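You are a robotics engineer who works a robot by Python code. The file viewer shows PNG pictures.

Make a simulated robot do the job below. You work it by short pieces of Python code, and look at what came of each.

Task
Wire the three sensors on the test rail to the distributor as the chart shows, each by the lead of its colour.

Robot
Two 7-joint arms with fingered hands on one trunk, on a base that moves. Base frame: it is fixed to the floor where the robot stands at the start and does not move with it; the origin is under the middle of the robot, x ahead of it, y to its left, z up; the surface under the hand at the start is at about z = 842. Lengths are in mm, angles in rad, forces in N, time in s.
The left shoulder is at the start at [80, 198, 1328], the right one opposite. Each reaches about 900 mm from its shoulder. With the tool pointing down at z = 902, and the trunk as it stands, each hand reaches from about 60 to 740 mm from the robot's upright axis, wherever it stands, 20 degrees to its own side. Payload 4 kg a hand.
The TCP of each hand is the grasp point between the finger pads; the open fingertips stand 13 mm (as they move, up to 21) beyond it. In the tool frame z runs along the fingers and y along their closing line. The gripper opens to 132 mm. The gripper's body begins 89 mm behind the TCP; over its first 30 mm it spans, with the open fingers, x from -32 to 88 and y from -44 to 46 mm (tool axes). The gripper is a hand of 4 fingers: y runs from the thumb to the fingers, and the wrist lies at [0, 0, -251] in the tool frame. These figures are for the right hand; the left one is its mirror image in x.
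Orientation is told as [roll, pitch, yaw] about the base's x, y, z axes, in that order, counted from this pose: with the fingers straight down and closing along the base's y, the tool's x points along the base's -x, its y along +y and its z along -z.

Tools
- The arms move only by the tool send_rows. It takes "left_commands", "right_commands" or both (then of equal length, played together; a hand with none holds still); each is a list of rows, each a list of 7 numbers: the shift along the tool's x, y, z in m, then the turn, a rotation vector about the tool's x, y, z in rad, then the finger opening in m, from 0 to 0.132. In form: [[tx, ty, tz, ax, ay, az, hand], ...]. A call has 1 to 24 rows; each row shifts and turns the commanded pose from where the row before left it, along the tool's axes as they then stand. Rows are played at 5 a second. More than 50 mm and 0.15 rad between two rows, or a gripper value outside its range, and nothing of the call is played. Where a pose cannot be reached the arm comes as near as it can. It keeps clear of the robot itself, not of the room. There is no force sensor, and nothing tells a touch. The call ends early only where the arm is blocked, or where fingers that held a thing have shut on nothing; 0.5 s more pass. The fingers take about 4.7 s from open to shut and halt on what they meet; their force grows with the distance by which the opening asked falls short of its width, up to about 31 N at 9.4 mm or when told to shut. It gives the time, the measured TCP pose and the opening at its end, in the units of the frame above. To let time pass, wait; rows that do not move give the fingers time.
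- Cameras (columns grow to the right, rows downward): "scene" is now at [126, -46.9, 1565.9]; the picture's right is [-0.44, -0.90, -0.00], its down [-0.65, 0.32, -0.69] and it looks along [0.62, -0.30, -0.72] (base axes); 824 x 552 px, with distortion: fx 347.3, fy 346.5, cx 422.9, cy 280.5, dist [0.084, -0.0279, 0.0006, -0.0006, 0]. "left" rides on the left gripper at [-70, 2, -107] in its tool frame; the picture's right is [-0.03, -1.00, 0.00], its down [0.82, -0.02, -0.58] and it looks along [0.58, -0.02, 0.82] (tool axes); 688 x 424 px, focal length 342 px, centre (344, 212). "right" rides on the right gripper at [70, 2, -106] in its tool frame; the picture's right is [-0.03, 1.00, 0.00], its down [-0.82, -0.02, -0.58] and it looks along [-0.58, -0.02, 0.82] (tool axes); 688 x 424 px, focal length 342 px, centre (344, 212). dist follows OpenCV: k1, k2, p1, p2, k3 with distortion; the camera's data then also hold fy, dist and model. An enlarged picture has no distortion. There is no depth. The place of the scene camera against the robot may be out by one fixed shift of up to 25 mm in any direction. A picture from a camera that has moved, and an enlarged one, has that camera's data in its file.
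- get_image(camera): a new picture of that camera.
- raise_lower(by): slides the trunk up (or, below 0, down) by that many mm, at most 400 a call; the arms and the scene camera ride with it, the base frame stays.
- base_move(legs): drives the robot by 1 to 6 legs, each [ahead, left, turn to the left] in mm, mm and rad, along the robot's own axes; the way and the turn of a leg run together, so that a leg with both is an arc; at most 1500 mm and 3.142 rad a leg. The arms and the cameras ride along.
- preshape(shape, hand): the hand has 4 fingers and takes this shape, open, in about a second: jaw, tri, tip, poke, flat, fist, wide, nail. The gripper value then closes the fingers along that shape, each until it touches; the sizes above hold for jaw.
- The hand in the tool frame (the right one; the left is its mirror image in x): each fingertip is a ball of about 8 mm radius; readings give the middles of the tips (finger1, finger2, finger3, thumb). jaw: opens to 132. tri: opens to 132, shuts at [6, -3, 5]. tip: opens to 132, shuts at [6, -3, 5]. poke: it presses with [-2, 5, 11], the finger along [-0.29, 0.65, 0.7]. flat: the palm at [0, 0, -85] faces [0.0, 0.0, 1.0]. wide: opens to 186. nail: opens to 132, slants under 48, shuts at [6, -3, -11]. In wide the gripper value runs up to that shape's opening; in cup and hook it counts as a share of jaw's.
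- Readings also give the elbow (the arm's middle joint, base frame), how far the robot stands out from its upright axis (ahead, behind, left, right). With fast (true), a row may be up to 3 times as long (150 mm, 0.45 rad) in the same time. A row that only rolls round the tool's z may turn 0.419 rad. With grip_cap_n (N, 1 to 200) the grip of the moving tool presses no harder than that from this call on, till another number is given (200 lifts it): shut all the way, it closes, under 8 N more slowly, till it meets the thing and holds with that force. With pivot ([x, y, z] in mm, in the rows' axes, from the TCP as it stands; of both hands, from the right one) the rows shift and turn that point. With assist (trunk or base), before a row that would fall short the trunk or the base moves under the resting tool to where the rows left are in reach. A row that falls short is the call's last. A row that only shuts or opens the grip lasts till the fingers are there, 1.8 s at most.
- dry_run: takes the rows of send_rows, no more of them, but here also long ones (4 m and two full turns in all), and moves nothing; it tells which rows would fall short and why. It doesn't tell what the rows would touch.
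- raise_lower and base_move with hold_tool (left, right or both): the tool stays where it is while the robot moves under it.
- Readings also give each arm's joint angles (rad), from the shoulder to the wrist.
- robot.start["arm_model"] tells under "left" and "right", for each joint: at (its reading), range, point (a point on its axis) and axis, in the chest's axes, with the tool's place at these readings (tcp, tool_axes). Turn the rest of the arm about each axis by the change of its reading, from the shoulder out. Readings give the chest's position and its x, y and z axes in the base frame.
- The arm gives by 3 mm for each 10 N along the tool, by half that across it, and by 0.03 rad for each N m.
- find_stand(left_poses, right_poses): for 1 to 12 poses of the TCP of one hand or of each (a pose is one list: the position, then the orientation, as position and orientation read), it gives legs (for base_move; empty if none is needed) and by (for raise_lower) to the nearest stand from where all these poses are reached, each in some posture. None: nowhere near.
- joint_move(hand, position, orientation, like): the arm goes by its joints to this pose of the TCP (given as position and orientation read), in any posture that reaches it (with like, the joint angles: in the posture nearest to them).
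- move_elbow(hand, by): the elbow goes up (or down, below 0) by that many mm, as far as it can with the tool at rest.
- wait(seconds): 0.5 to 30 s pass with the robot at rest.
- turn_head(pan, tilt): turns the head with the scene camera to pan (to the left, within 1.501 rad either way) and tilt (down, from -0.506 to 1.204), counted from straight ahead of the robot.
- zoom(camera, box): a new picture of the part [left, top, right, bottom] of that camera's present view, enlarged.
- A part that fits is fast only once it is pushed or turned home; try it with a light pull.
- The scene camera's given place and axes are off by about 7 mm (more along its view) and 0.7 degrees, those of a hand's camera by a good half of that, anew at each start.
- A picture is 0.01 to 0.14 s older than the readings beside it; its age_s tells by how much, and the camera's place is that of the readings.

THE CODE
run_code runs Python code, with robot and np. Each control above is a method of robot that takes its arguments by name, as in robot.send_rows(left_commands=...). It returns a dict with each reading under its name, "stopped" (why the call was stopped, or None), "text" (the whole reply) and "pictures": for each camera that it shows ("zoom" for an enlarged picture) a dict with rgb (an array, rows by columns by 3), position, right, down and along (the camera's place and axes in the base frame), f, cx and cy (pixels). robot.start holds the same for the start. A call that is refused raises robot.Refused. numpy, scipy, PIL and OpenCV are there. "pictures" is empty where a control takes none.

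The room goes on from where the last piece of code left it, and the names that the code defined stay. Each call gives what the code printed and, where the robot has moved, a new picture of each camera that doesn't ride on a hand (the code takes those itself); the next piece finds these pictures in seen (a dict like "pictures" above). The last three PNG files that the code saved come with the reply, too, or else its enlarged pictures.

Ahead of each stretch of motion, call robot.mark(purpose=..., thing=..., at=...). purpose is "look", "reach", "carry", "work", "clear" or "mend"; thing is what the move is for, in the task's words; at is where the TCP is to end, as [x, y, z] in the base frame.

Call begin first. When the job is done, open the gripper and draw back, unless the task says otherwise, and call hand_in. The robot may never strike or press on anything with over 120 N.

Request:
begin()

```text
The code runs in /workdir/runs/start0.
time: 0.0
left_position: [538.9, -30.4, 986.6]
left_orientation: [0.002, 0.001, -0.001]
left_width: 132.0
left_shape: jaw
left_fingertips: [[-17.3, 74.0, 5.1], [17.8, 73.7, 4.8], [18.4, -73.8, 5.1], [-17.5, -74.0, 5.4]]
left_joint angles: [-0.461, 0.346, 0.766, 0.946, 1.857, 2.85, -2.396]
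left_elbow: [279.7, 100.4, 1129.4]
right_position: [355.9, -392.2, 987.1]
right_orientation: [0.001, 0.003, 0.001]
right_width: 132.0
right_shape: jaw
right_fingertips: [[18.0, 73.7, 5.5], [-17.7, 74.4, 5.3], [-17.9, -73.7, 6.1], [18.0, -73.7, 4.6]]
right_joint angles: [0.614, -0.688, 1.621, 1.127, 1.848, 2.861, -0.339]
right_elbow: [122.7, -229.2, 1125.1]
trunk travel left (down, up): [-737.0, 103.0]
robot x, y, heading: [0.1, -2.3, 0.002]
stands out: [634.0, 275.0, 287.0, 475.0]
chest position: [2.1, -1.7, 1328.5]
chest axes: [[1.0, 0.0, -0.002], [0.0, 1.0, 0.001], [0.002, -0.001, 1.0]]
head pan, tilt: [-0.454, 0.805]
at 0 s; pictures: scene
```

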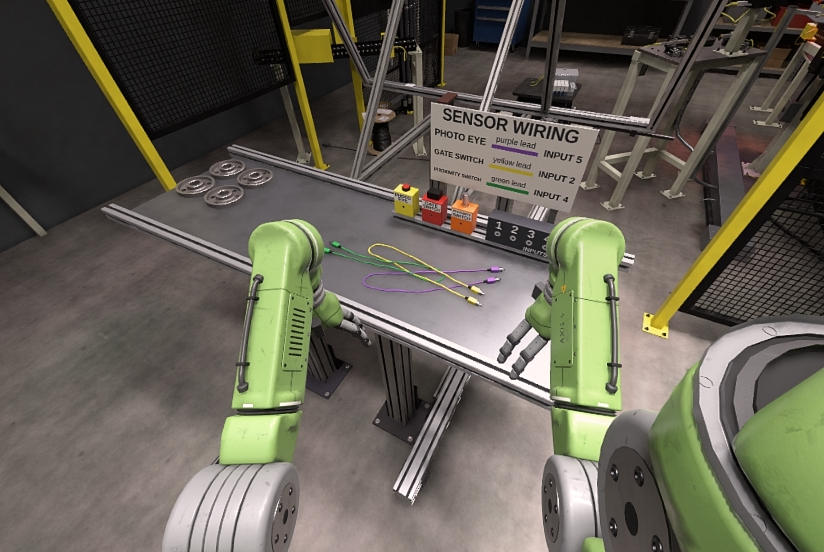

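```python
from PIL import Image
import cv2
print(robot.start.keys())
print(robot.start['arm_model'])
def save(p,name):
    Image.fromarray(np.asarray(p['rgb']).astype(np.uint8)).save(name)
def Z(cam,box,name):
    r=robot.zoom(camera=cam,box=box)
    p=r['pictures']['zoom']; save(p,name); return p
z1=Z('scene',[420,95,610,222],'z1.png')
z2=Z('scene',[380,170,570,297],'z2.png')
z3=Z('scene',[315,205,515,339],'z3.png')
for z in (z1,z2,z3): print({k:(v if k!='rgb' else v.shape) for k,v in z.items()})
print({k:(v if k!='rgb' else v.shape) for k,v in robot.start['pictures']['scene'].items()})
```

```text
dict_keys(['stopped', 'text', 'time', 'left_position', 'left_orientation', 'left_width', 'left_shape', 'left_fingertips', 'left_joint angles', 'left_elbow', 'right_position', 'right_orientation', 'right_width', 'right_shape', 'right_fingertips', 'right_joint angles', 'right_elbow', 'trunk travel left (down, up)', 'robot x, y, heading', 'stands out', 'chest position', 'chest axes', 'head pan, tilt', 'pictures', 'arm_model'])
{'left': {'at': [-0.45989, 0.34592, 0.7669, 0.94579, 1.85651, 2.84942, -2.39564], 'range': [[-1.8675, 1.8675], [-1.15192, 2.16421], [-0.45379, 1.65806], [0.03491, 2.56563], [-2.86234, 2.86234], [-2.86234, 2.86234], [-3.00197, 3.00197]], 'point': [[77.2, 199.0, 100.1], [77.4, 198.9, 0.1], [128.7, 173.5, -157.8], [278.0, 99.5, -199.3], [370.4, 53.7, -185.2], [534.5, -27.5, -87.5], [534.7, -27.6, -157.5]], 'axis': [[-0.002, 0.001, 1.0], [-0.4439, -0.8961, 0.0001], [-0.4439, -0.8961, 0.0001], [-0.4439, -0.8961, 0.0001], [-0.7906, 0.3916, -0.4707], [-0.6375, 0.5882, 0.4976], [-0.0031, 0.0011, 1.0]], 'slides': [False, False, False, False, False, False, False], 'tcp': [535.2, -27.8, -338.9], 'tool_axes': [[-1.0, -0.0001, -0.0031], [-0.0001, 1.0, -0.0011], [0.0031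, -0.0011, -1.0]]}, 'right': {'at': [0.61418, -0.68818, 1.62124, 1.12818, 1.84743, 2.86007, -0.33772], 'range': [[-1.8675, 1.8675], [-1.15192, 2.16421], [-0.45379, 1.65806], [0.03491, 2.56563], [-2.86234, 2.86234], [-2.86234, 2.86234], [-3.00197, 3.00197]], 'point': [[77.2, -196.0, 100.5], [77.4, -196.1, 0.5], [-9.5, -134.8, -129.5], [118.4, -225.0, -200.2], [202.6, -284.4, -185.7], [352.0, -389.8, -87.6], [352.2, -389.9, -157.6]], 'axis': [[0.002, -0.001, -1.0], [-0.5763, -0.8173, -0.0003], [-0.5763, -0.8173, -0.0003], [-0.5763, -0.8173, -0.0003], [0.72, -0.5078, 0.473], [0.8185, -0.2876, -0.4973], [0.0031, -0.0012, -1.0]], 'slides': [False, False, False, False, False, False, False], 'tcp': [352.8, -390.1, -338.9], 'tool_axes': [[-1.0, 0.0, -0.0031], [0.0, 1.0, -0.0012], [0.0031, -0.0012, -1.0]]}}
{'position': array([ 126. ,  -46.9, 1565.9]), 'right': array([-4.38e-01, -8.99e-01, -1.00e-04]), 'down': array([-0.6495,  0.3165, -0.6913]), 'along': array([ 0.6215, -0.3028, -0.7225]), 'f': 1527.9, 'cx': 15.5, 'cy': 801.8, 'age_s': 0.096, 'rgb': (549, 824, 3)}
{'position': array([ 126. ,  -46.9, 1565.9]), 'right': array([-4.38e-01, -8.99e-01, -1.00e-04]), 'down': array([-0.6495,  0.3165, -0.6913]), 'along': array([ 0.6215, -0.3028, -0.7225]), 'f': 1511.6, 'cx': 189.3, 'cy': 477.5, 'age_s': 0.096, 'rgb': (549, 824, 3)}
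{'position': array([ 126. ,  -46.9, 1565.9]), 'right': array([-4.38e-01, -8.99e-01, -1.00e-04]), 'down': array([-0.6495,  0.3165, -0.6913]), 'along': array([ 0.6215, -0.3028, -0.7225]), 'f': 1425.8, 'cx': 443.4, 'cy': 309.4, 'age_s': 0.096, 'rgb': (549, 824, 3)}
{'position': array([ 126. ,  -46.9, 1565.9]), 'right': array([-4.38e-01, -8.99e-01, -1.00e-04]), 'down': array([-0.6495,  0.3165, -0.6913]), 'along': array([ 0.6215, -0.3028, -0.7225]), 'f': 347.3, 'cx': 422.9, 'cy': 280.5, 'fy': 346.5, 'dist': array([ 0.084 , -0.0279,  0.0006, -0.0006,  0.    ]), 'model': 'radial', 'age_s': 0.096, 'rgb': (552, 824, 3)}
at 0 s; pictures: z1.png, z2.png, z3.png
```

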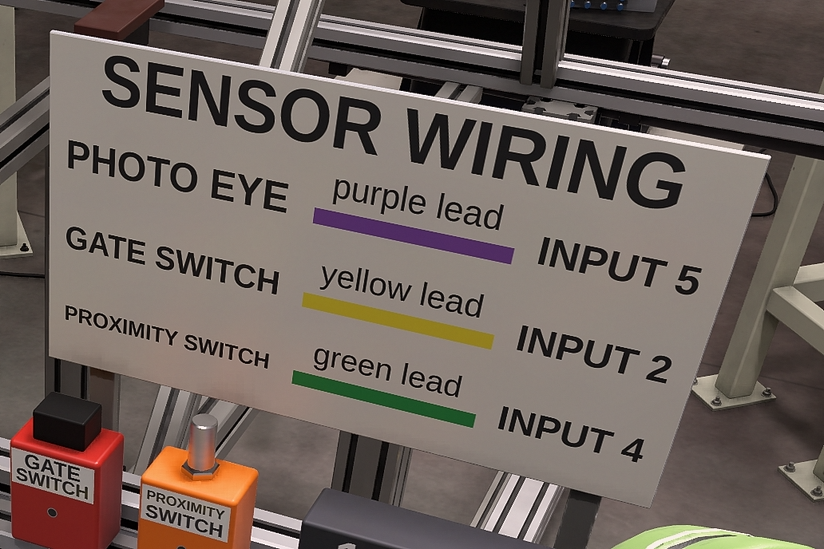

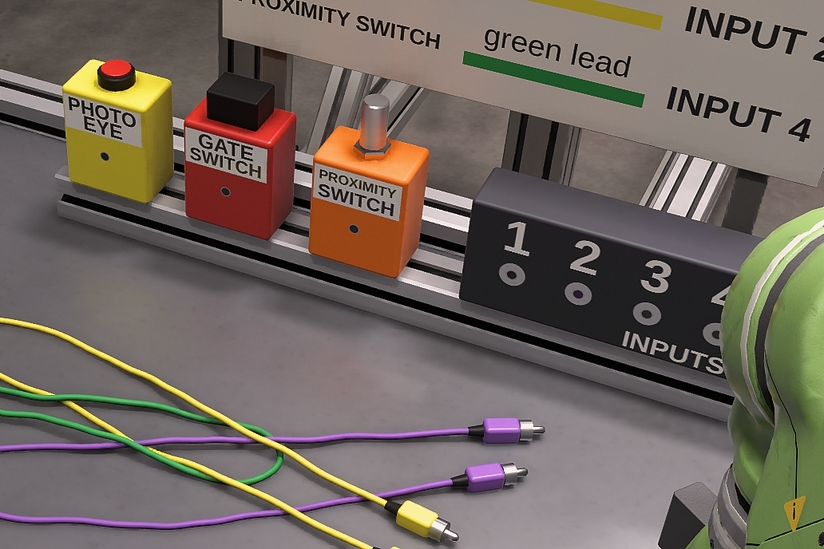

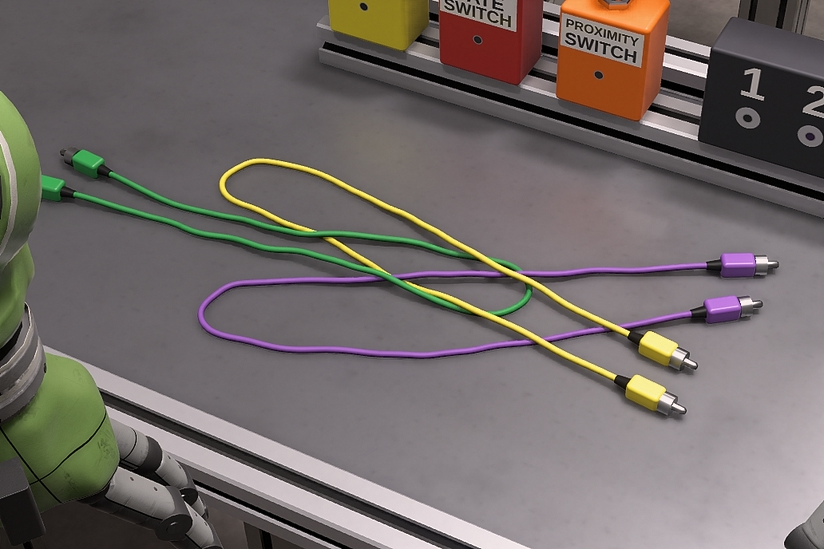

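```python
def G(cam,name=None):
    p=robot.get_image(camera=cam)['pictures'][cam]
    if name: save(p,name)
    return p
L0=G('left','l0.png');R0=G('right','r0.png')
z4=Z('scene',[450,255,530,309],'z4.png')
for z in (L0,R0,z4): print({k:(v if k!='rgb' else v.shape) for k,v in z.items()})
```

```text
{'position': array([ 608.7,  -29.2, 1092.7]), 'right': array([ 0.0254, -0.9997, -0.0016]), 'down': array([-0.815 , -0.0217,  0.579 ]), 'along': array([-0.5789, -0.0134, -0.8153]), 'f': 342.3, 'cx': 344.0, 'cy': 212.0, 'age_s': 0.095, 'rgb': (424, 688, 3)}
{'position': array([ 287.9, -392. , 1091.8]), 'right': array([0.0235, 0.9997, 0.0014]), 'down': array([ 0.8165, -0.02  ,  0.5771]), 'along': array([ 0.5769, -0.0124, -0.8167]), 'f': 342.3, 'cx': 344.0, 'cy': 212.0, 'age_s': 0.091, 'rgb': (424, 688, 3)}
{'position': array([ 126. ,  -46.9, 1565.9]), 'right': array([-4.38e-01, -8.99e-01, -1.00e-04]), 'down': array([-0.6495,  0.3165, -0.6913]), 'along': array([ 0.6215, -0.3028, -0.7225]), 'f': 3527.9, 'cx': -265.7, 'cy': 259.7, 'age_s': 0.096, 'rgb': (549, 824, 3)}
at 0 s; pictures: l0.png, r0.png, z4.png
```

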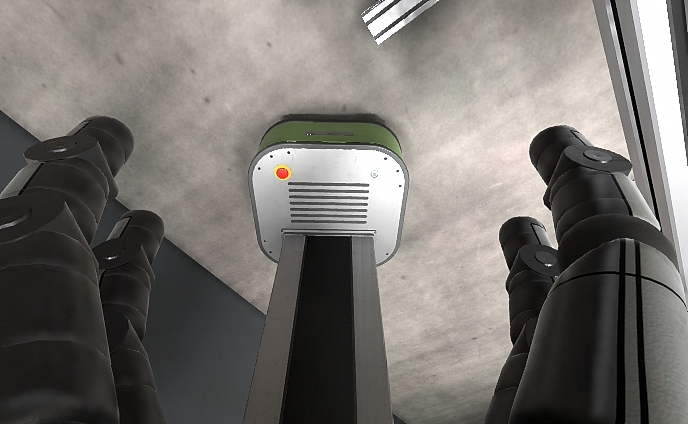

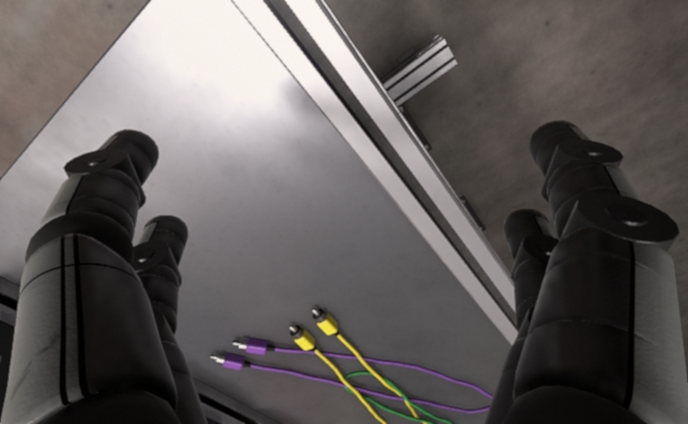

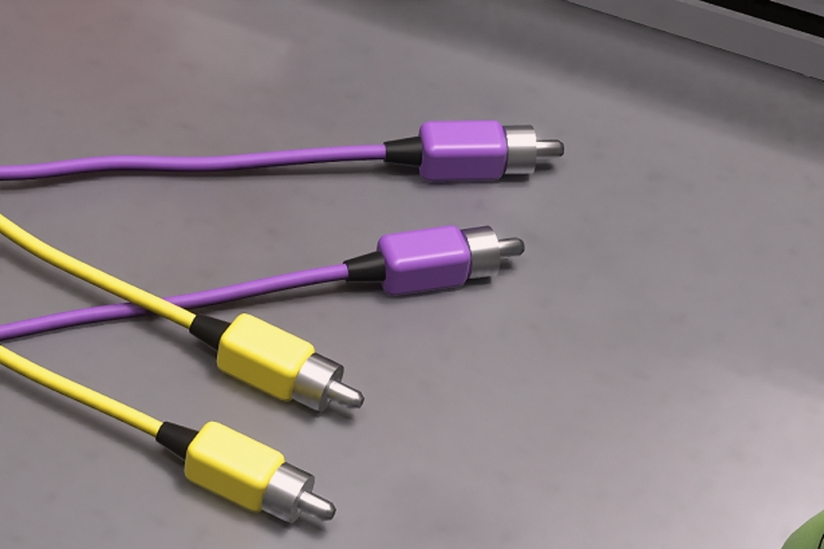

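```python
np.set_printoptions(precision=3,suppress=True,linewidth=160)
def ray(p,u,v):
    if 'dist' in p and p['dist'] is not None:
        K=np.array([[p['f'],0,p['cx']],[0,p.get('fy',p['f']),p['cy']],[0,0,1.]])
        x,y=cv2.undistortPoints(np.array([[[u,v]]],float),K,np.array(p['dist'],float))[0,0]
    else:
        x=(u-p['cx'])/p['f'];y=(v-p['cy'])/p['f']
    d=np.array(p['along'])+x*np.array(p['right'])+y*np.array(p['down'])
    return np.array(p['position'],float),d/np.linalg.norm(d)
def onz(p,u,v,z):
    o,d=ray(p,u,v); return o+d*(z-o[2])/d[2]
def tri(*obs):
    A=np.zeros((3,3));b=np.zeros(3);rs=[]
    for p,u,v in obs:
        o,d=ray(p,u,v);M=np.eye(3)-np.outer(d,d);A+=M;b+=M@o;rs.append((o,M))
    X=np.linalg.solve(A,b)
    return X,[round(float(np.linalg.norm(M@(X-o))),2) for o,M in rs]
def proj(p,X):
    d=np.array(X,float)-p['position']
    x=d@p['right']/(d@p['along']);y=d@p['down']/(d@p['along'])
    if 'dist' in p and p['dist'] is not None:
        k1,k2,p1,p2,k3=p['dist'];r2=x*x+y*y;s=1+k1*r2+k2*r2*r2+k3*r2**3
        x,y=x*s+2*p1*x*y+p2*(r2+2*x*x),y*s+p1*(r2+2*y*y)+2*p2*x*y
    return np.array([p['f']*x+p['cx'],p.get('fy',p['f'])*y+p['cy']])
print('P1',onz(z4,462,150,849),onz(z4,563,148,849),onz(z4,386,153,849),tri((z4,462,150),(R0,233,362)))
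print('P2',onz(z4,425,260,849),onz(z4,524,246,849),onz(z4,346,270,849),tri((z4,425,260),(R0,257,346)))
print('Y1',onz(z4,265,357,849),onz(z4,364,402,849),onz(z4,192,323,849),tri((z4,265,357),(R0,304,340)))
print('Y2',onz(z4,234,465,849),onz(z4,334,513,849),onz(z4,159,432,849),tri((z4,234,465),(R0,327,324)))
print('G1',onz(z3,88,163,849),onz(z3,60,152,849),'G2',onz(z3,48,187,849))
print('rail base',onz(z2,57,217,842),onz(z2,722,422,842))
S0=robot.start['pictures']['scene']
for uv in [(102,210),(228,148),(632,260),(548,400),(340,310)]: print(uv,onz(S0,*uv,842))
r1=Z('right',[200,280,400,403],'r1.png')
z5=Z('scene',[385,180,485,247],'z5.png')
z6=Z('scene',[475,200,575,267],'z6.png')
```

```text
P1 [ 689.836 -556.258  849.   ] [ 677.695 -583.059  849.   ] [ 698.442 -535.769  849.   ] (array([ 679.341, -542.444,  857.763]), [6.22, 6.22])
P2 [ 657.482 -521.919  849.   ] [ 649.832 -550.103  849.   ] [ 663.93  -499.829  849.   ] (array([ 644.645, -506.551,  860.207]), [6.8, 6.8])
Y1 [ 645.803 -461.919  849.   ] [ 620.036 -477.285  849.   ] [ 665.464 -450.512  849.   ] (array([ 632.797, -449.159,  860.877]), [5.53, 5.53])
Y2 [ 616.311 -433.873  849.   ] [ 590.605 -448.819  849.   ] [ 635.09  -421.872  849.   ] (array([ 602.058, -420.913,  862.969]), [5.48, 5.48])
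G1 [1003.42  -169.275  849.   ] [1025.767 -153.407  849.   ] G2 [ 989.492 -134.102  849.   ]
rail base [1051.955 -381.233  842.   ] [ 635.829 -702.353  842.   ]
(102, 210) [1519.886  477.393  842.   ]
(228, 148) [1835.978   59.839  842.   ]
(632, 260) [ 552.14 -947.71  842.  ]
(548, 400) [ 312.706 -435.704  842.   ]
(340, 310) [ 747.485 -104.978  842.   ]
at 0 s; pictures: r1.png, z5.png, z6.png
```

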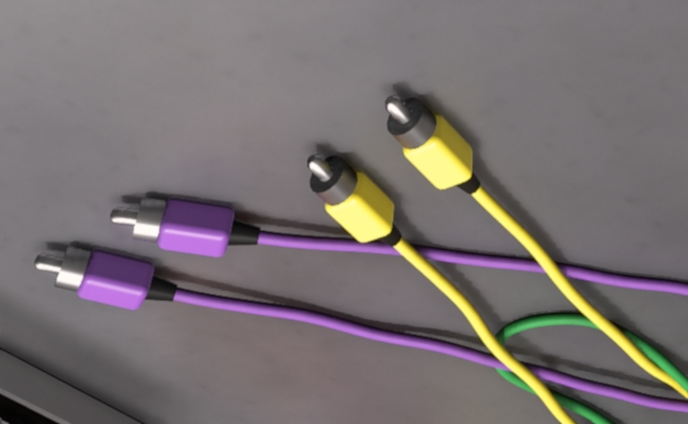

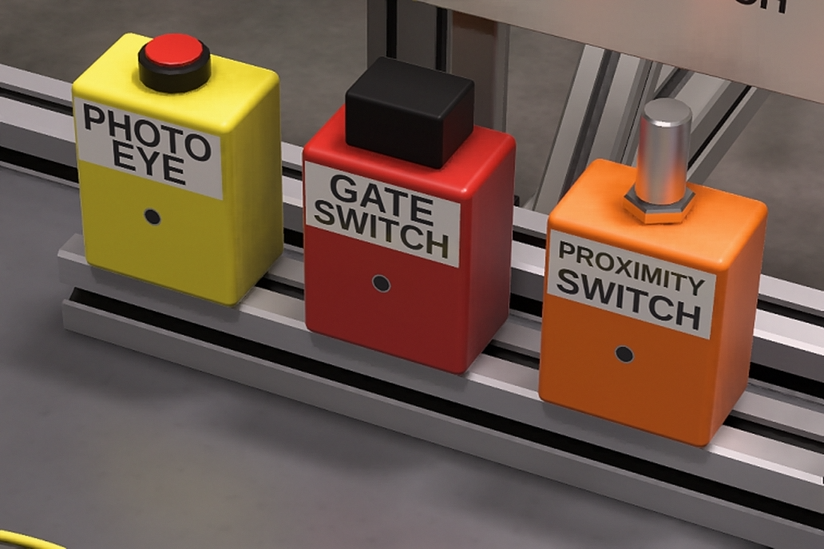

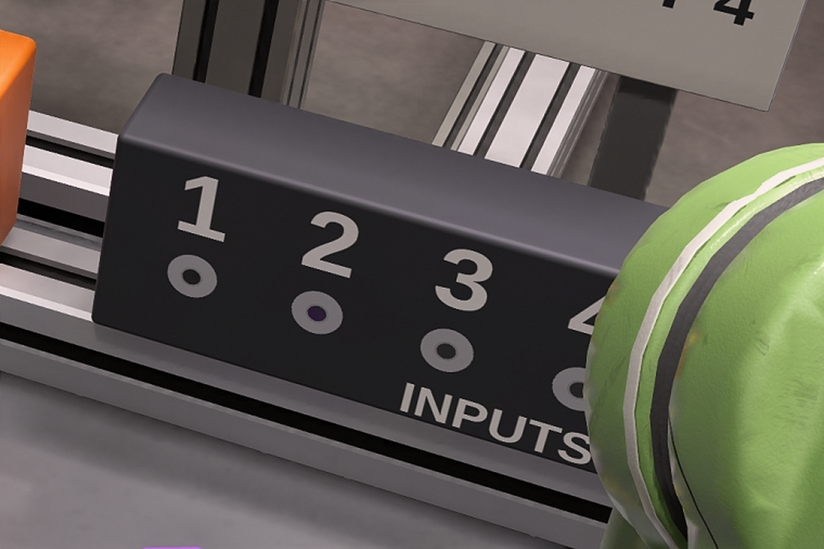

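```python
th=np.radians(-52.3); n=np.array([np.cos(th),np.sin(th),0]); u=np.array([-np.sin(th),np.cos(th),0])
def T(X): X=np.array(X);return np.array([X@n,X@u,X[2]])
z7=Z('scene',[280,300,600,514],'z7.png')
z8=Z('scene',[310,230,370,270],'z8.png')
z9=Z('scene',[380,245,460,299],'z9.png')
X,e=tri((S0,403,496),(R0,447,50),(L0,370,28));print(X,e,T(X))
for uv in [(374,421),(412,444),(328,398),(351,366),(450,372),(470,375)]: print(uv,T(onz(S0,*uv,0)))
for uv in [(250,170),(408,175),(260,140),(400,145),(330,120),(330,143)]: print(uv,onz(L0,*uv,0),onz(L0,*uv,300))
```

```text
[ 473.723 -112.144   41.83 ] [19.41, 8.14, 11.75] [378.425 306.242  41.83 ]
(374, 421) [583.722 545.927   0.   ]
(412, 444) [573.201 349.626   0.   ]
(328, 398) [580.811 794.998  -0.   ]
(351, 366) [764.567 794.876   0.   ]
(450, 372) [952.91  336.057   0.   ]
(470, 375) [982.002 241.783   0.   ]
(250, 170) [  9.407 296.17    0.   ] [173.942 206.84  300.   ]
(408, 175) [   3.915 -275.527    0.   ] [ 169.958 -207.898  300.   ]
(260, 140) [126.094 246.676   0.   ] [258.593 170.935 300.   ]
(400, 145) [ 120.256 -232.358    0.   ] [ 254.358 -176.581  300.   ]
(330, 120) [202.515   8.302   0.   ] [314.033  -1.994 300.   ]
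(330, 143) [121.351   8.158   0.   ] [255.152  -2.099 300.   ]
at 0 s; pictures: z7.png, z8.png, z9.png
```

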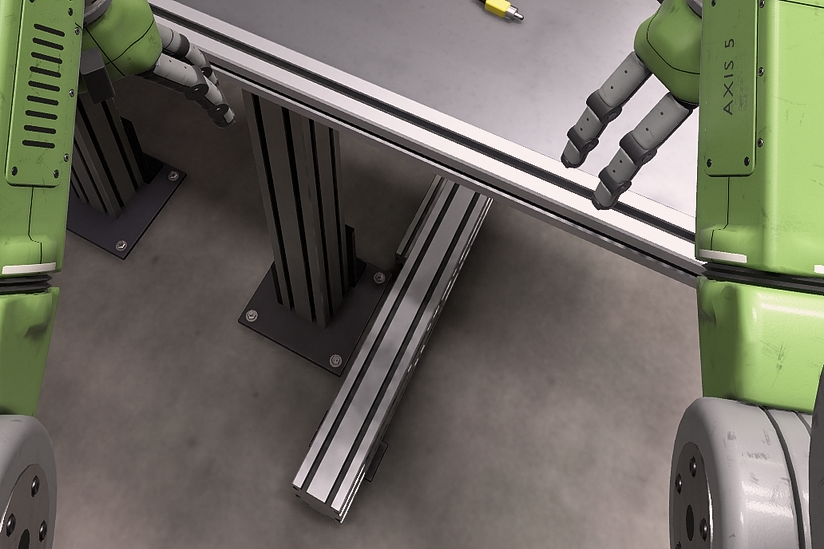

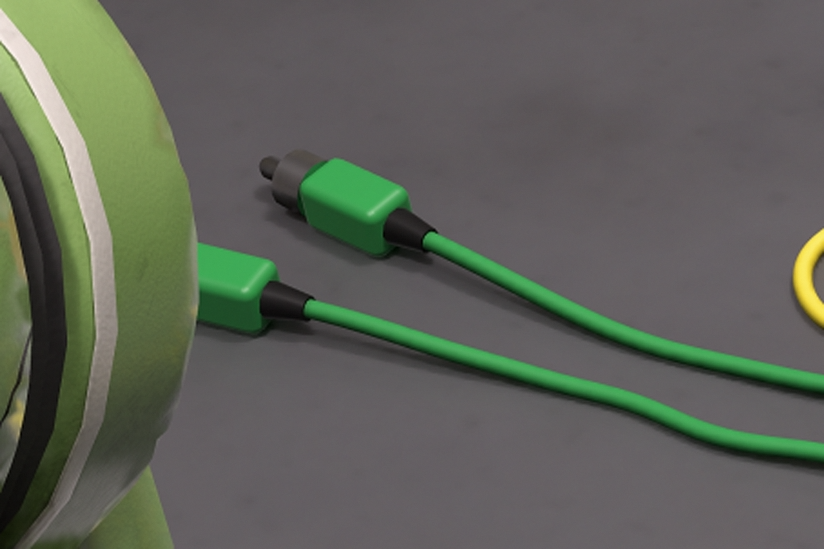

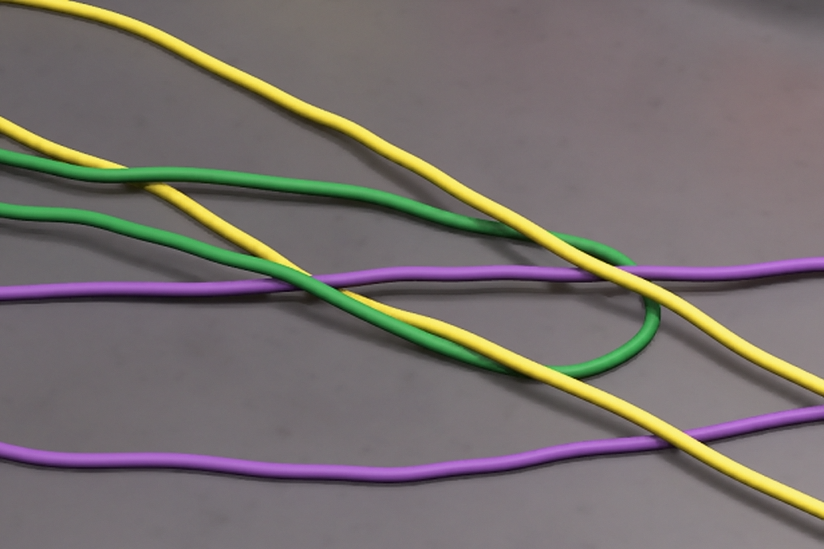

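```python
def onn(p,uu,v,nn):
    o,d=ray(p,uu,v); return o+d*(nn-o@n)/(d@n)
for nm,p,uv in [('photo',z5,(152,216)),('gate',z5,(381,283)),('prox',z5,(624,354)),('1',z6,(192,276)),('2',z6,(317,313)),('3',z6,(447,351)),('photoTL',z5,(74,84)),('photoBL',z5,(88,264)),('proxTR',z5,(724,268)),('proxBR',z5,(706,445)),('dTL',z6,(121,136)),('dBL',z6,(94,320))]:
    print(nm,T(onn(p,*uv,955)))
print('rail top',T(onn(z5,58,252,945)),T(onn(z5,63,328,945)))
for z in (0,50,100,130): print('beam',z,[T(onz(z7,*uv,z)).round() for uv in [(292,485),(339,514),(340,523),(492,198),(445,177)]])
robot.mark(purpose='reach',thing='yellow lead plug',at=[616,-434,850])
r=robot.preshape(shape='tip',hand='left');print(r['text'])
L1=G('left','l1.png')
z=Z('scene',[300,280,400,360],'z.png')
```

```text
photo [955.    558.843 905.396]
gate [955.    457.307 905.142]
prox [955.    355.389 904.931]
1 [955.    237.128 905.071]
2 [955.   189.95 904.76]
3 [955.    142.27  904.652]
photoTL [955.    591.179 956.729]
photoBL [955.    590.379 872.457]
proxTR [955.    320.608 955.002]
proxBR [955.   319.01 874.05]
dTL [955.    271.811 956.417]
dBL [955.    270.51  872.068]
rail top [945.    598.154 882.23 ] [945.    598.569 844.086]
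beam 0 [array([396., 341.,   0.]), array([394., 259.,   0.]), array([384., 252.,   0.]), array([984., 241.,   0.]), array([986., 338.,   0.])]
beam 50 [array([387., 333.,  50.]), array([385., 253.,  50.]), array([375., 247.,  50.]), array([956., 236.,  50.]), array([958., 330.,  50.])]
beam 100 [array([378., 324., 100.]), array([376., 247., 100.]), array([367., 241., 100.]), array([928., 230., 100.]), array([930., 321., 100.])]
beam 130 [array([373., 319., 130.]), array([371., 244., 130.]), array([362., 237., 130.]), array([912., 227., 130.]), array([913., 316., 130.])]
time: 0.9
left_position: [539.1, -30.2, 986.9]
left_orientation: [0.002, 0.001, -0.001]
left_width: 132.0
left_shape: tip
left_fingertips: [[-17.3, 74.0, 5.1], [17.8, 73.7, 4.8], [18.4, -73.8, 5.1], [-17.5, -74.0, 5.4]]
left_joint angles: [-0.459, 0.347, 0.77, 0.941, 1.855, 2.85, -2.398]
left_elbow: [280.3, 97.6, 1128.9]
right_position: [356.0, -392.0, 987.4]
right_orientation: [0.001, 0.003, 0.001]
right_width: 132.0
right_shape: jaw
right_fingertips: [[18.0, 73.7, 5.5], [-17.7, 74.4, 5.3], [-17.9, -73.7, 6.1], [18.0, -73.7, 4.6]]
right_joint angles: [0.614, -0.689, 1.625, 1.124, 1.847, 2.862, -0.339]
right_elbow: [120.7, -226.4, 1125.0]
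trunk travel left (down, up): [-737.0, 103.0]
robot x, y, heading: [0.1, -2.3, 0.002]
stands out: [634.0, 275.0, 287.0, 475.0]
chest position: [2.2, -1.6, 1328.5]
chest axes: [[1.0, 0.0, -0.002], [0.0, 1.0, 0.001], [0.002, -0.001, 1.0]]
head pan, tilt: [-0.454, 0.805]
at 1 s; pictures: scene, l1.png, z.png
```

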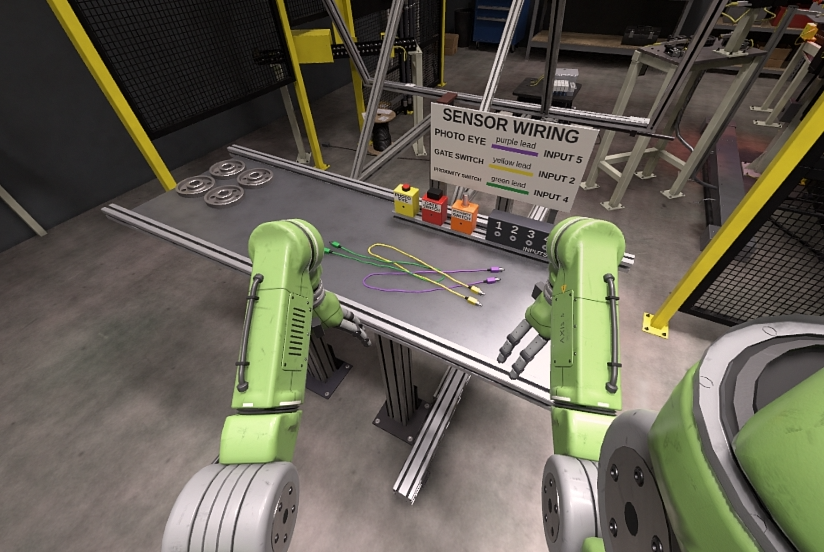

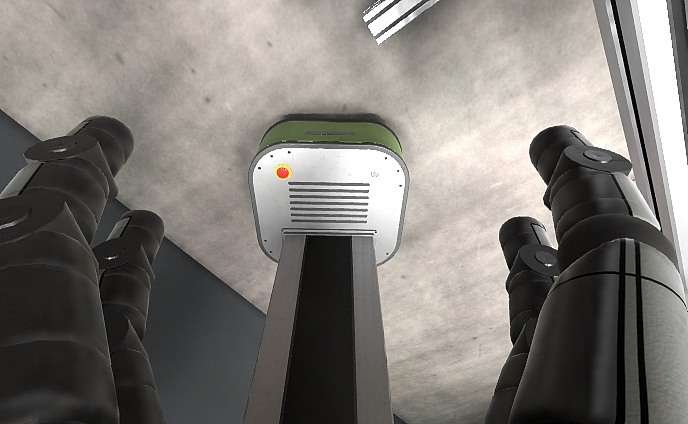

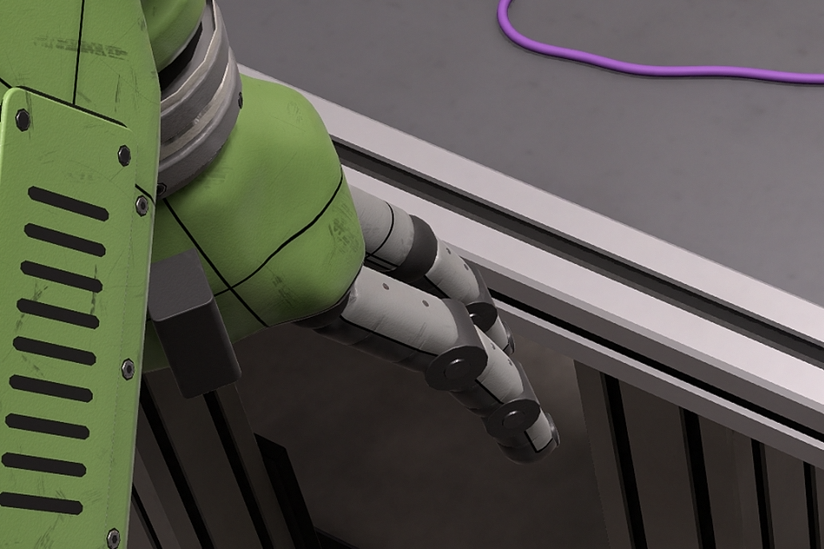

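```python
from scipy.spatial.transform import Rotation as Rot
from scipy.optimize import least_squares
AM=robot.start['arm_model']
def fk(q,hand='left',pts=False):
    m=AM[hand];R=np.eye(3);t=np.zeros(3);P=[]
    for i in range(7):
        a=np.array(m['axis'][i]);a=a/np.linalg.norm(a);p=np.array(m['point'][i])
        P.append(R@p+t)
        Ri=Rot.from_rotvec(a*(q[i]-m['at'][i])).as_matrix()
        t=R@(p-Ri@p)+t;R=R@Ri
    o=(R@np.array(m['tcp'])+t,R@np.array(m['tool_axes']).T)
    return o+(np.array(P),) if pts else o
def ik(p,R,q0,hand='left'):
    lo,hi=np.array(AM[hand]['range']).T
    def f(q):
        a,b=fk(q,hand);return np.r_[(a-p),300*Rot.from_matrix(b@R.T).as_rotvec(),0.5*(q-q0)]
    s=least_squares(f,np.clip(q0,lo+.011,hi-.011),bounds=(lo+.01,hi-.01));return s.x,np.linalg.norm(s.fun[:6])
R00=np.diag([-1.,1,-1])
def o2R(o): return Rot.from_euler('xyz',o).as_matrix()@R00
def R2o(R): return Rot.from_matrix(R@R00.T).as_euler('xyz')
def B(a,b,c): return a*n+b*u+np.array([0,0,c])
def Rg(yaw,tilt):
    # left hand: tool +x toward heading yaw (base, rad), fingers tilted forward by tilt
    d=np.array([np.cos(yaw),np.sin(yaw),0]);up=np.array([0,0,1.])
    x=d*np.cos(tilt)+up*np.sin(tilt);z=d*np.sin(tilt)-up*np.cos(tilt)
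    return np.c_[x,np.cross(z,x),z]
d2r=np.radians
poses={'Y1':(760,228,850,-97),'Y2':(720,222,850,-97),'P1':(862,206,850,-61),'P2':(815,201,850,-53),'G1':(747,691,850,87),'G2':(711,702,850,95),'photo':(935,559,905,0),'gate':(935,457,905,0),'prox':(935,355,905,0),'2':(935,190,905,0),'5':(935,47,905,0)}
q0=np.array([0,0.346,0.766,0.946,1.857,2.85,0.3])
def test(sn,su,hd,cz,tilt):
    Rb=Rot.from_euler('z',th+d2r(hd)).as_matrix();c=B(sn,su,cz)
    print('stand',sn,su,hd,cz,tilt)
    for k,(a,b,cc,y) in poses.items():
        q,e=ik(Rb.T@(B(a,b,cc)-c),Rb.T@Rg(th+d2r(y),d2r(tilt)),q0)
        P=fk(q,pts=True)[2]
        print(k,q.round(2),round(e,1),'elbow',T(Rb@P[3]+c).round())
test(350,-50,15,1328,30)
test(380,-40,0,1328,30)
```

```text
stand 350 -50 15 1328 30
Y1 [ 0.18 -0.02  0.77  0.95  2.57  2.58 -1.48] 0.0 elbow [ 498.  221. 1062.]
Y2 [ 0.21 -0.22  0.91  1.02  2.52  2.63 -1.55] 0.0 elbow [ 462.  207. 1058.]
P1 [ 0.07  0.47 -0.21  1.61  2.85  2.2  -0.49] 14.3 elbow [ 518.  212. 1025.]
P2 [ 0.09  0.28 -0.21  1.86  2.85  2.19 -0.35] 9.7 elbow [ 463.  195. 1002.]
G1 [0.57 0.6  0.19 0.8  2.39 1.41 1.92] 0.0 elbow [ 535.  339. 1097.]
G2 [0.61 0.58 0.2  0.83 2.33 1.47 1.99] 0.0 elbow [ 525.  342. 1093.]
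photo [ 0.42  0.9  -0.21  1.08  2.85  1.66  0.41] 41.6 elbow [ 580.  331. 1118.]
gate [ 0.32  0.71 -0.21  1.37  2.85  1.74  0.49] 11.6 elbow [ 560.  284. 1072.]
prox [0.16 0.24 0.47 1.19 2.83 1.69 0.66] 0.0 elbow [ 534.  233. 1060.]
2 [-0.2   0.1   0.49  1.36  2.65  1.72  0.98] 0.0 elbow [ 513.  171. 1042.]
5 [-0.52  0.15  0.46  1.32  2.49  1.72  1.29] 0.0 elbow [ 521.  123. 1047.]
stand 380 -40 0 1328 30
Y1 [ 0.55 -0.41  1.08  1.03  2.46  2.67 -1.67] 0.0 elbow [ 513.  192. 1065.]
Y2 [ 0.6  -0.6   1.18  1.1   2.43  2.69 -1.74] 0.0 elbow [ 481.  174. 1069.]
P1 [ 0.43  0.01  0.24  1.65  2.85  2.28 -0.6 ] 0.0 elbow [ 527.  190. 1006.]
P2 [ 0.47 -0.08  0.06  1.96  2.85  2.26 -0.48] 0.0 elbow [474. 167. 992.]
G1 [0.96 0.34 0.32 1.05 2.42 1.51 1.71] 0.0 elbow [ 565.  313. 1060.]
G2 [1.01 0.34 0.32 1.05 2.37 1.55 1.79] 0.0 elbow [ 558.  317. 1059.]
photo [ 0.82  0.73 -0.21  1.37  2.85  1.87  0.21] 23.5 elbow [ 613.  325. 1076.]
gate [ 0.7   0.48 -0.13  1.64  2.85  1.91  0.32] 0.1 elbow [ 585.  267. 1033.]
prox [ 0.51 -0.03  0.54  1.48  2.8   1.85  0.52] 0.0 elbow [ 553.  212. 1032.]
2 [ 0.09 -0.17  0.52  1.68  2.61  1.83  0.91] 0.0 elbow [ 522.  164. 1018.]
5 [-0.31 -0.11  0.5   1.63  2.4   1.85  1.26] 0.0 elbow [ 533.  135. 1020.]
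at 1 s; pictures: none, as the robot has not moved
```

```python
def draw(p,polys,name,sc=1):
    im=np.ascontiguousarray(np.asarray(p['rgb']).astype(np.uint8)).copy()
    im=cv2.resize(im,None,fx=sc,fy=sc,interpolation=cv2.INTER_CUBIC)
    for P in polys:
        for a,b in zip(P[:-1],P[1:]):
            pts=np.array([(proj(p,a+(b-a)*t)+.5)*sc-.5 for t in np.linspace(0,1,12)])
            cv2.polylines(im,[(pts*16).astype(np.int32)],False,(255,0,0),1,cv2.LINE_AA,4)
    Image.fromarray(im).save(name)
fp=[B(200,-280,0),B(680,-280,0),B(680,180,0),B(200,180,0),B(200,-280,0)]
draw(S0,[fp],'a.png');draw(R0,[fp],'b.png')
test(440,-50,0,1328,25)
test(440,-50,0,1290,25)
print('post',T(onz(S0,655,325,0)))
for uv in [(150,2),(0,180)]: print(T(onz(R0,*uv,842)))
```

```text
stand 440 -50 0 1328 25
Y1 [ 0.63 -0.69  1.2   1.19  2.37  2.66 -1.76] 0.0 elbow [ 524.  153. 1070.]
Y2 [ 0.69 -0.85  1.25  1.29  2.35  2.66 -1.84] 0.0 elbow [ 497.  131. 1077.]
P1 [ 0.47 -0.33  0.62  1.59  2.73  2.33 -0.7 ] 0.0 elbow [ 542.  161. 1019.]
P2 [ 0.53 -0.5   0.58  1.81  2.76  2.28 -0.59] 0.0 elbow [ 492.  133. 1016.]
G1 [1.1  0.31 0.36 1.08 2.48 1.62 1.51] 0.0 elbow [ 602.  312. 1059.]
G2 [1.15 0.32 0.35 1.08 2.44 1.64 1.59] 0.0 elbow [ 594.  317. 1059.]
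photo [0.92 0.44 0.32 1.11 2.85 1.94 0.07] 0.0 elbow [ 646.  318. 1078.]
gate [0.78 0.08 0.55 1.33 2.77 2.02 0.19] 0.0 elbow [ 619.  249. 1047.]
prox [ 0.59 -0.12  0.57  1.59  2.68  2.06  0.36] 0.0 elbow [ 589.  195. 1026.]
2 [ 0.13 -0.28  0.54  1.83  2.52  2.03  0.78] 0.0 elbow [ 548.  153. 1013.]
5 [-0.32 -0.23  0.51  1.8   2.32  2.05  1.15] 0.0 elbow [ 559.  135. 1014.]
stand 440 -50 0 1290 25
Y1 [ 0.63 -0.82  1.47  1.08  2.33  2.72 -1.81] 0.0 elbow [ 524.  153. 1063.]
Y2 [ 0.69 -1.    1.51  1.2   2.3   2.72 -1.88] 0.0 elbow [ 497.  131. 1070.]
P1 [ 0.47 -0.35  0.71  1.62  2.62  2.51 -0.78] 0.0 elbow [549. 165. 988.]
P2 [ 0.53 -0.51  0.65  1.86  2.64  2.47 -0.67] 0.0 elbow [499. 138. 983.]
G1 [1.1  0.31 0.41 1.15 2.42 1.75 1.43] 0.0 elbow [ 603.  315. 1026.]
G2 [1.15 0.31 0.4  1.15 2.38 1.78 1.51] 0.0 elbow [ 596.  320. 1026.]
photo [0.92 0.39 0.49 1.05 2.8  2.04 0.04] 0.0 elbow [ 649.  322. 1057.]
gate [0.78 0.1  0.6  1.37 2.69 2.17 0.13] 0.0 elbow [ 626.  256. 1018.]
prox [ 0.59 -0.1   0.62  1.63  2.59  2.22  0.29] 0.0 elbow [600. 203. 995.]
2 [ 0.13 -0.25  0.57  1.88  2.41  2.22  0.67] 0.0 elbow [565. 155. 980.]
5 [-0.32 -0.19  0.55  1.85  2.2   2.24  1.03] 0.0 elbow [575. 130. 981.]
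post [1715.387 -538.384    0.   ]
[589.998 -75.249 842.   ]
[799.856 -81.659 842.   ]
at 1 s; pictures: a.png, b.png
```

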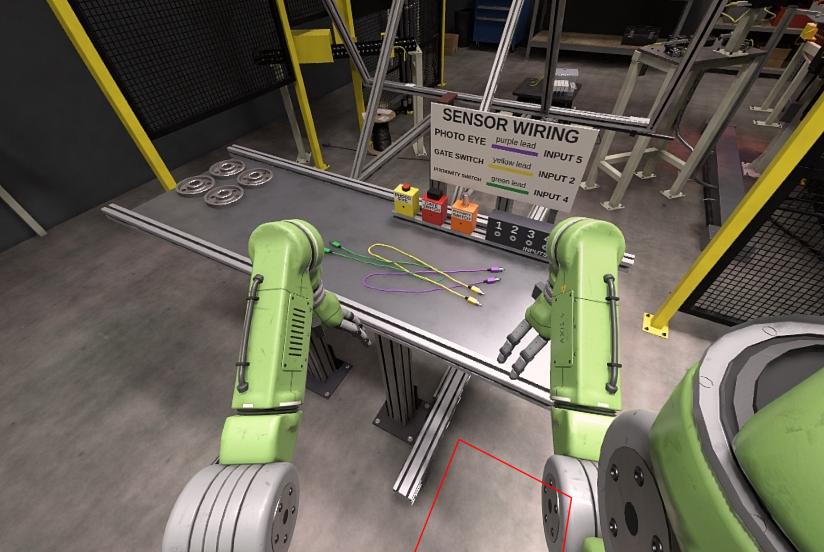

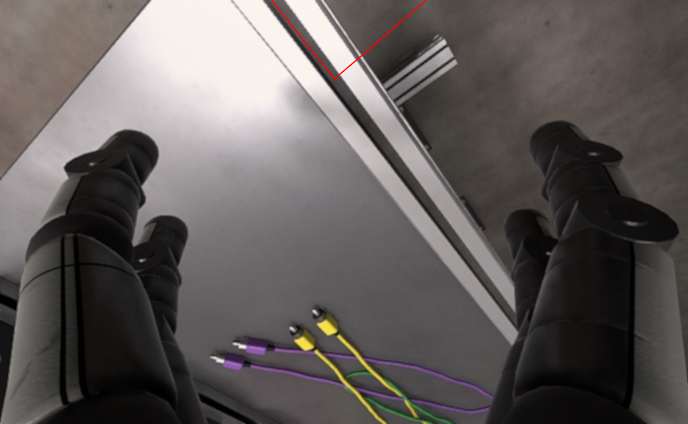

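```python
from scipy.spatial.transform import Slerp
from scipy.interpolate import CubicSpline, PchipInterpolator
ST=r
def pose(s=None):
    s=s or ST; return np.array(s['left_position'],float),o2R(s['left_orientation'])
def show(s):
    p,R=pose(s)
    print('t',s['time'],'stopped',s['stopped'],'T',T(p).round(1),'o',s['left_orientation'],'w',s['left_width'])
    print(' tips',np.array(s['left_fingertips']).tolist(),'q',s['left_joint angles'],'elbow',T(s['left_elbow']).round(),'chest',s['chest position'])
def mkrows(ps,Rs,gs):
    rows=[]
    for i in range(1,len(ps)):
        rows.append([float(v) for v in np.r_[Rs[i-1].T@(ps[i]-ps[i-1])/1000,Rot.from_matrix(Rs[i-1].T@Rs[i]).as_rotvec(),gs[i]/1000]])
    return rows
def plan(wps,g,step=40,astep=0.13,nmin=2,start=None,ease=True):
    p0,R0_=start or pose()
    P=[p0]+[np.array(w[0],float) for w in wps];Rs=[R0_]+[w[1] for w in wps]
    seg=[max(np.linalg.norm(P[i+1]-P[i])/step,Rot.from_matrix(Rs[i].T@Rs[i+1]).magnitude()/astep,1e-3) for i in range(len(P)-1)]
    s=np.r_[0,np.cumsum(seg)];sp=PchipInterpolator(s,np.array([T(p) for p in P]));sl=Slerp(s,Rot.from_matrix(np.array(Rs)))
    N=max(nmin,int(np.ceil(s[-1])))
    while True:
        w=np.array([min(1,(i+1)/2.5,(N-i)/2.5) if ease else 1 for i in range(N)]);t=np.clip(np.r_[0,np.cumsum(w)]/w.sum()*s[-1],0,s[-1])
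        ps=[B(*x) for x in sp(t)];rows=mkrows(ps,sl(t).as_matrix(),[g]*(N+1));a=np.array(rows)
        if np.linalg.norm(a[:,:3],axis=1).max()<min(0.049,step*1.2e-3) and np.linalg.norm(a[:,3:6],axis=1).max()<min(0.148,astep*1.15): return rows
        N+=1
def send(rows,**k):
    global ST
    for i in range(0,len(rows),24):
        ST=robot.send_rows(left_commands=rows[i:i+24],**k)
        if ST['stopped']: print(ST['text']);break
    show(ST);return ST
def dry(rows): print(len(rows),robot.dry_run(left_commands=rows[:24])['text'])
rows=plan([([320,335,985],Rg(d2r(-97),d2r(25)))],44)
dry(rows)
robot.mark(purpose='reach',thing='yellow lead plug',at=[320,335,985])
send(rows)
L1=G('left','l1.png')
```

```text
12 left hand would fall short: row 6, 7, 8, 9, 10, 11 (row 6: joint 3, 6 at its end (1 is at the shoulder); short by 11.0 mm and 0.035 rad; the last pose is in reach with the trunk moved by 100.0 mm; with assist the robot looks for a place from which the rows are in reach)
left fingertips at the last pose, as now bent (base frame): [[247.0, 359.0, 973.0], [243.0, 327.0, 988.0], [390.0, 309.0, 988.0], [394.0, 341.0, 973.0]]
t 3.3 stopped None T [150.1 431.9 983.9] o [-0.085, 0.21, 0.671] w 43.6
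 tips [[-18.6, 29.0, 5.6], [17.2, 29.7, 4.9], [17.8, -29.4, 5.2], [-18.2, -28.8, 5.5]] q [-0.009, -0.517, 1.66, 0.822, 2.054, 2.88, -2.098] elbow [ -58.  250. 1145.] chest [2.4, -0.5, 1327.8]
at 3 s; pictures: scene, l1.png
```

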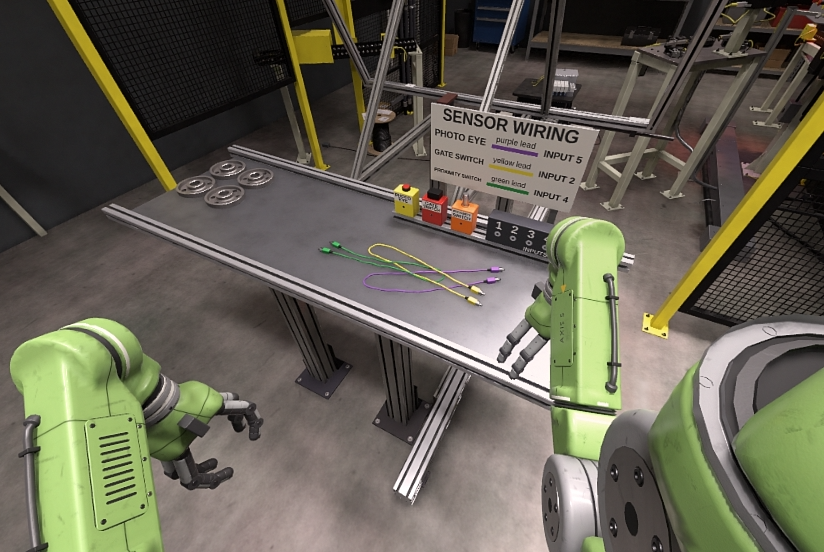

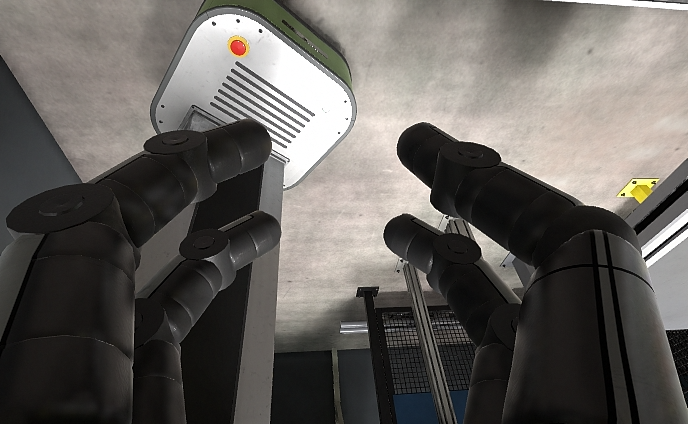

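```python
def intool(p,s=None):
    P,R=pose(s);q=dict(p);q['position']=R.T@(p['position']-P)
    for k in('right','down','along'):q[k]=R.T@p[k]
    return q
Lt=intool(L1);print({k:Lt[k] for k in('position','right','down','along')})
Lt2=dict(Lt);Lt2['position']=Lt['position']-np.array([36,0,0])
for a,b in [((175,141),(205,243)),((468,152),(459,243)),((62,204),(128,318)),((245,146),(260,232)),((424,149),(404,235))]:
    print(tri((Lt,*a),(Lt2,*b)))
for t in ST['left_fingertips']: print(t,proj(Lt,t))
# plug size from z4: P1
for nm,uv in dict(bodyrear=(421,150),bodyfront=(504,150),sleevefront=(536,149),pintip=(564,148),relief=(386,153)).items(): print(nm,onz(z4,*uv,849))
def crop(p,box,sc,name):
    im=Image.fromarray(np.asarray(p['rgb']).astype(np.uint8)).crop(box);im=im.resize((im.width*sc,im.height*sc),Image.BICUBIC);im.save(name)
zz=Z('scene',[462,260,512,293],'a.png')
zg=Z('scene',[310,230,370,270],'b.png')
print(zz['f'],(onz(z4,462,150,849)-zz['position'])@zz['along'])
zh=Z('scene',[140,380,290,500],'c.png')
```

```text
{'position': array([ -70.35 ,    0.874, -107.068]), 'right': array([-0.027, -1.   ,  0.   ]), 'down': array([ 0.816, -0.022, -0.577]), 'along': array([ 0.577, -0.015,  0.817])}
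(array([-31.747,  44.956, -21.014]), [0.28, 0.28])
(array([-25.846, -40.915, -10.775]), [2.46, 2.46])
(array([-31.225,  55.188, -50.758]), [0.41, 0.41])
(array([-22.683,  31.573,  -3.389]), [0.37, 0.37])
(array([-24.279, -25.1  ,  -5.538]), [0.91, 0.91])
[-18.6, 29.0, 5.6] [260.961 146.109]
[17.2, 29.7, 4.9] [268.729 227.094]
[17.8, -29.4, 5.2] [410.892 230.819]
[-18.2, -28.8, 5.5] [423.119 151.302]
bodyrear [ 695.042 -545.574  849.   ]
bodyfront [ 684.502 -567.202  849.   ]
sleevefront [ 680.782 -575.78   849.   ]
pintip [ 677.568 -583.32   849.   ]
relief [ 698.442 -535.769  849.   ]
5603.5 1023.6539455991001
at 3 s; pictures: a.png, b.png, c.png
```

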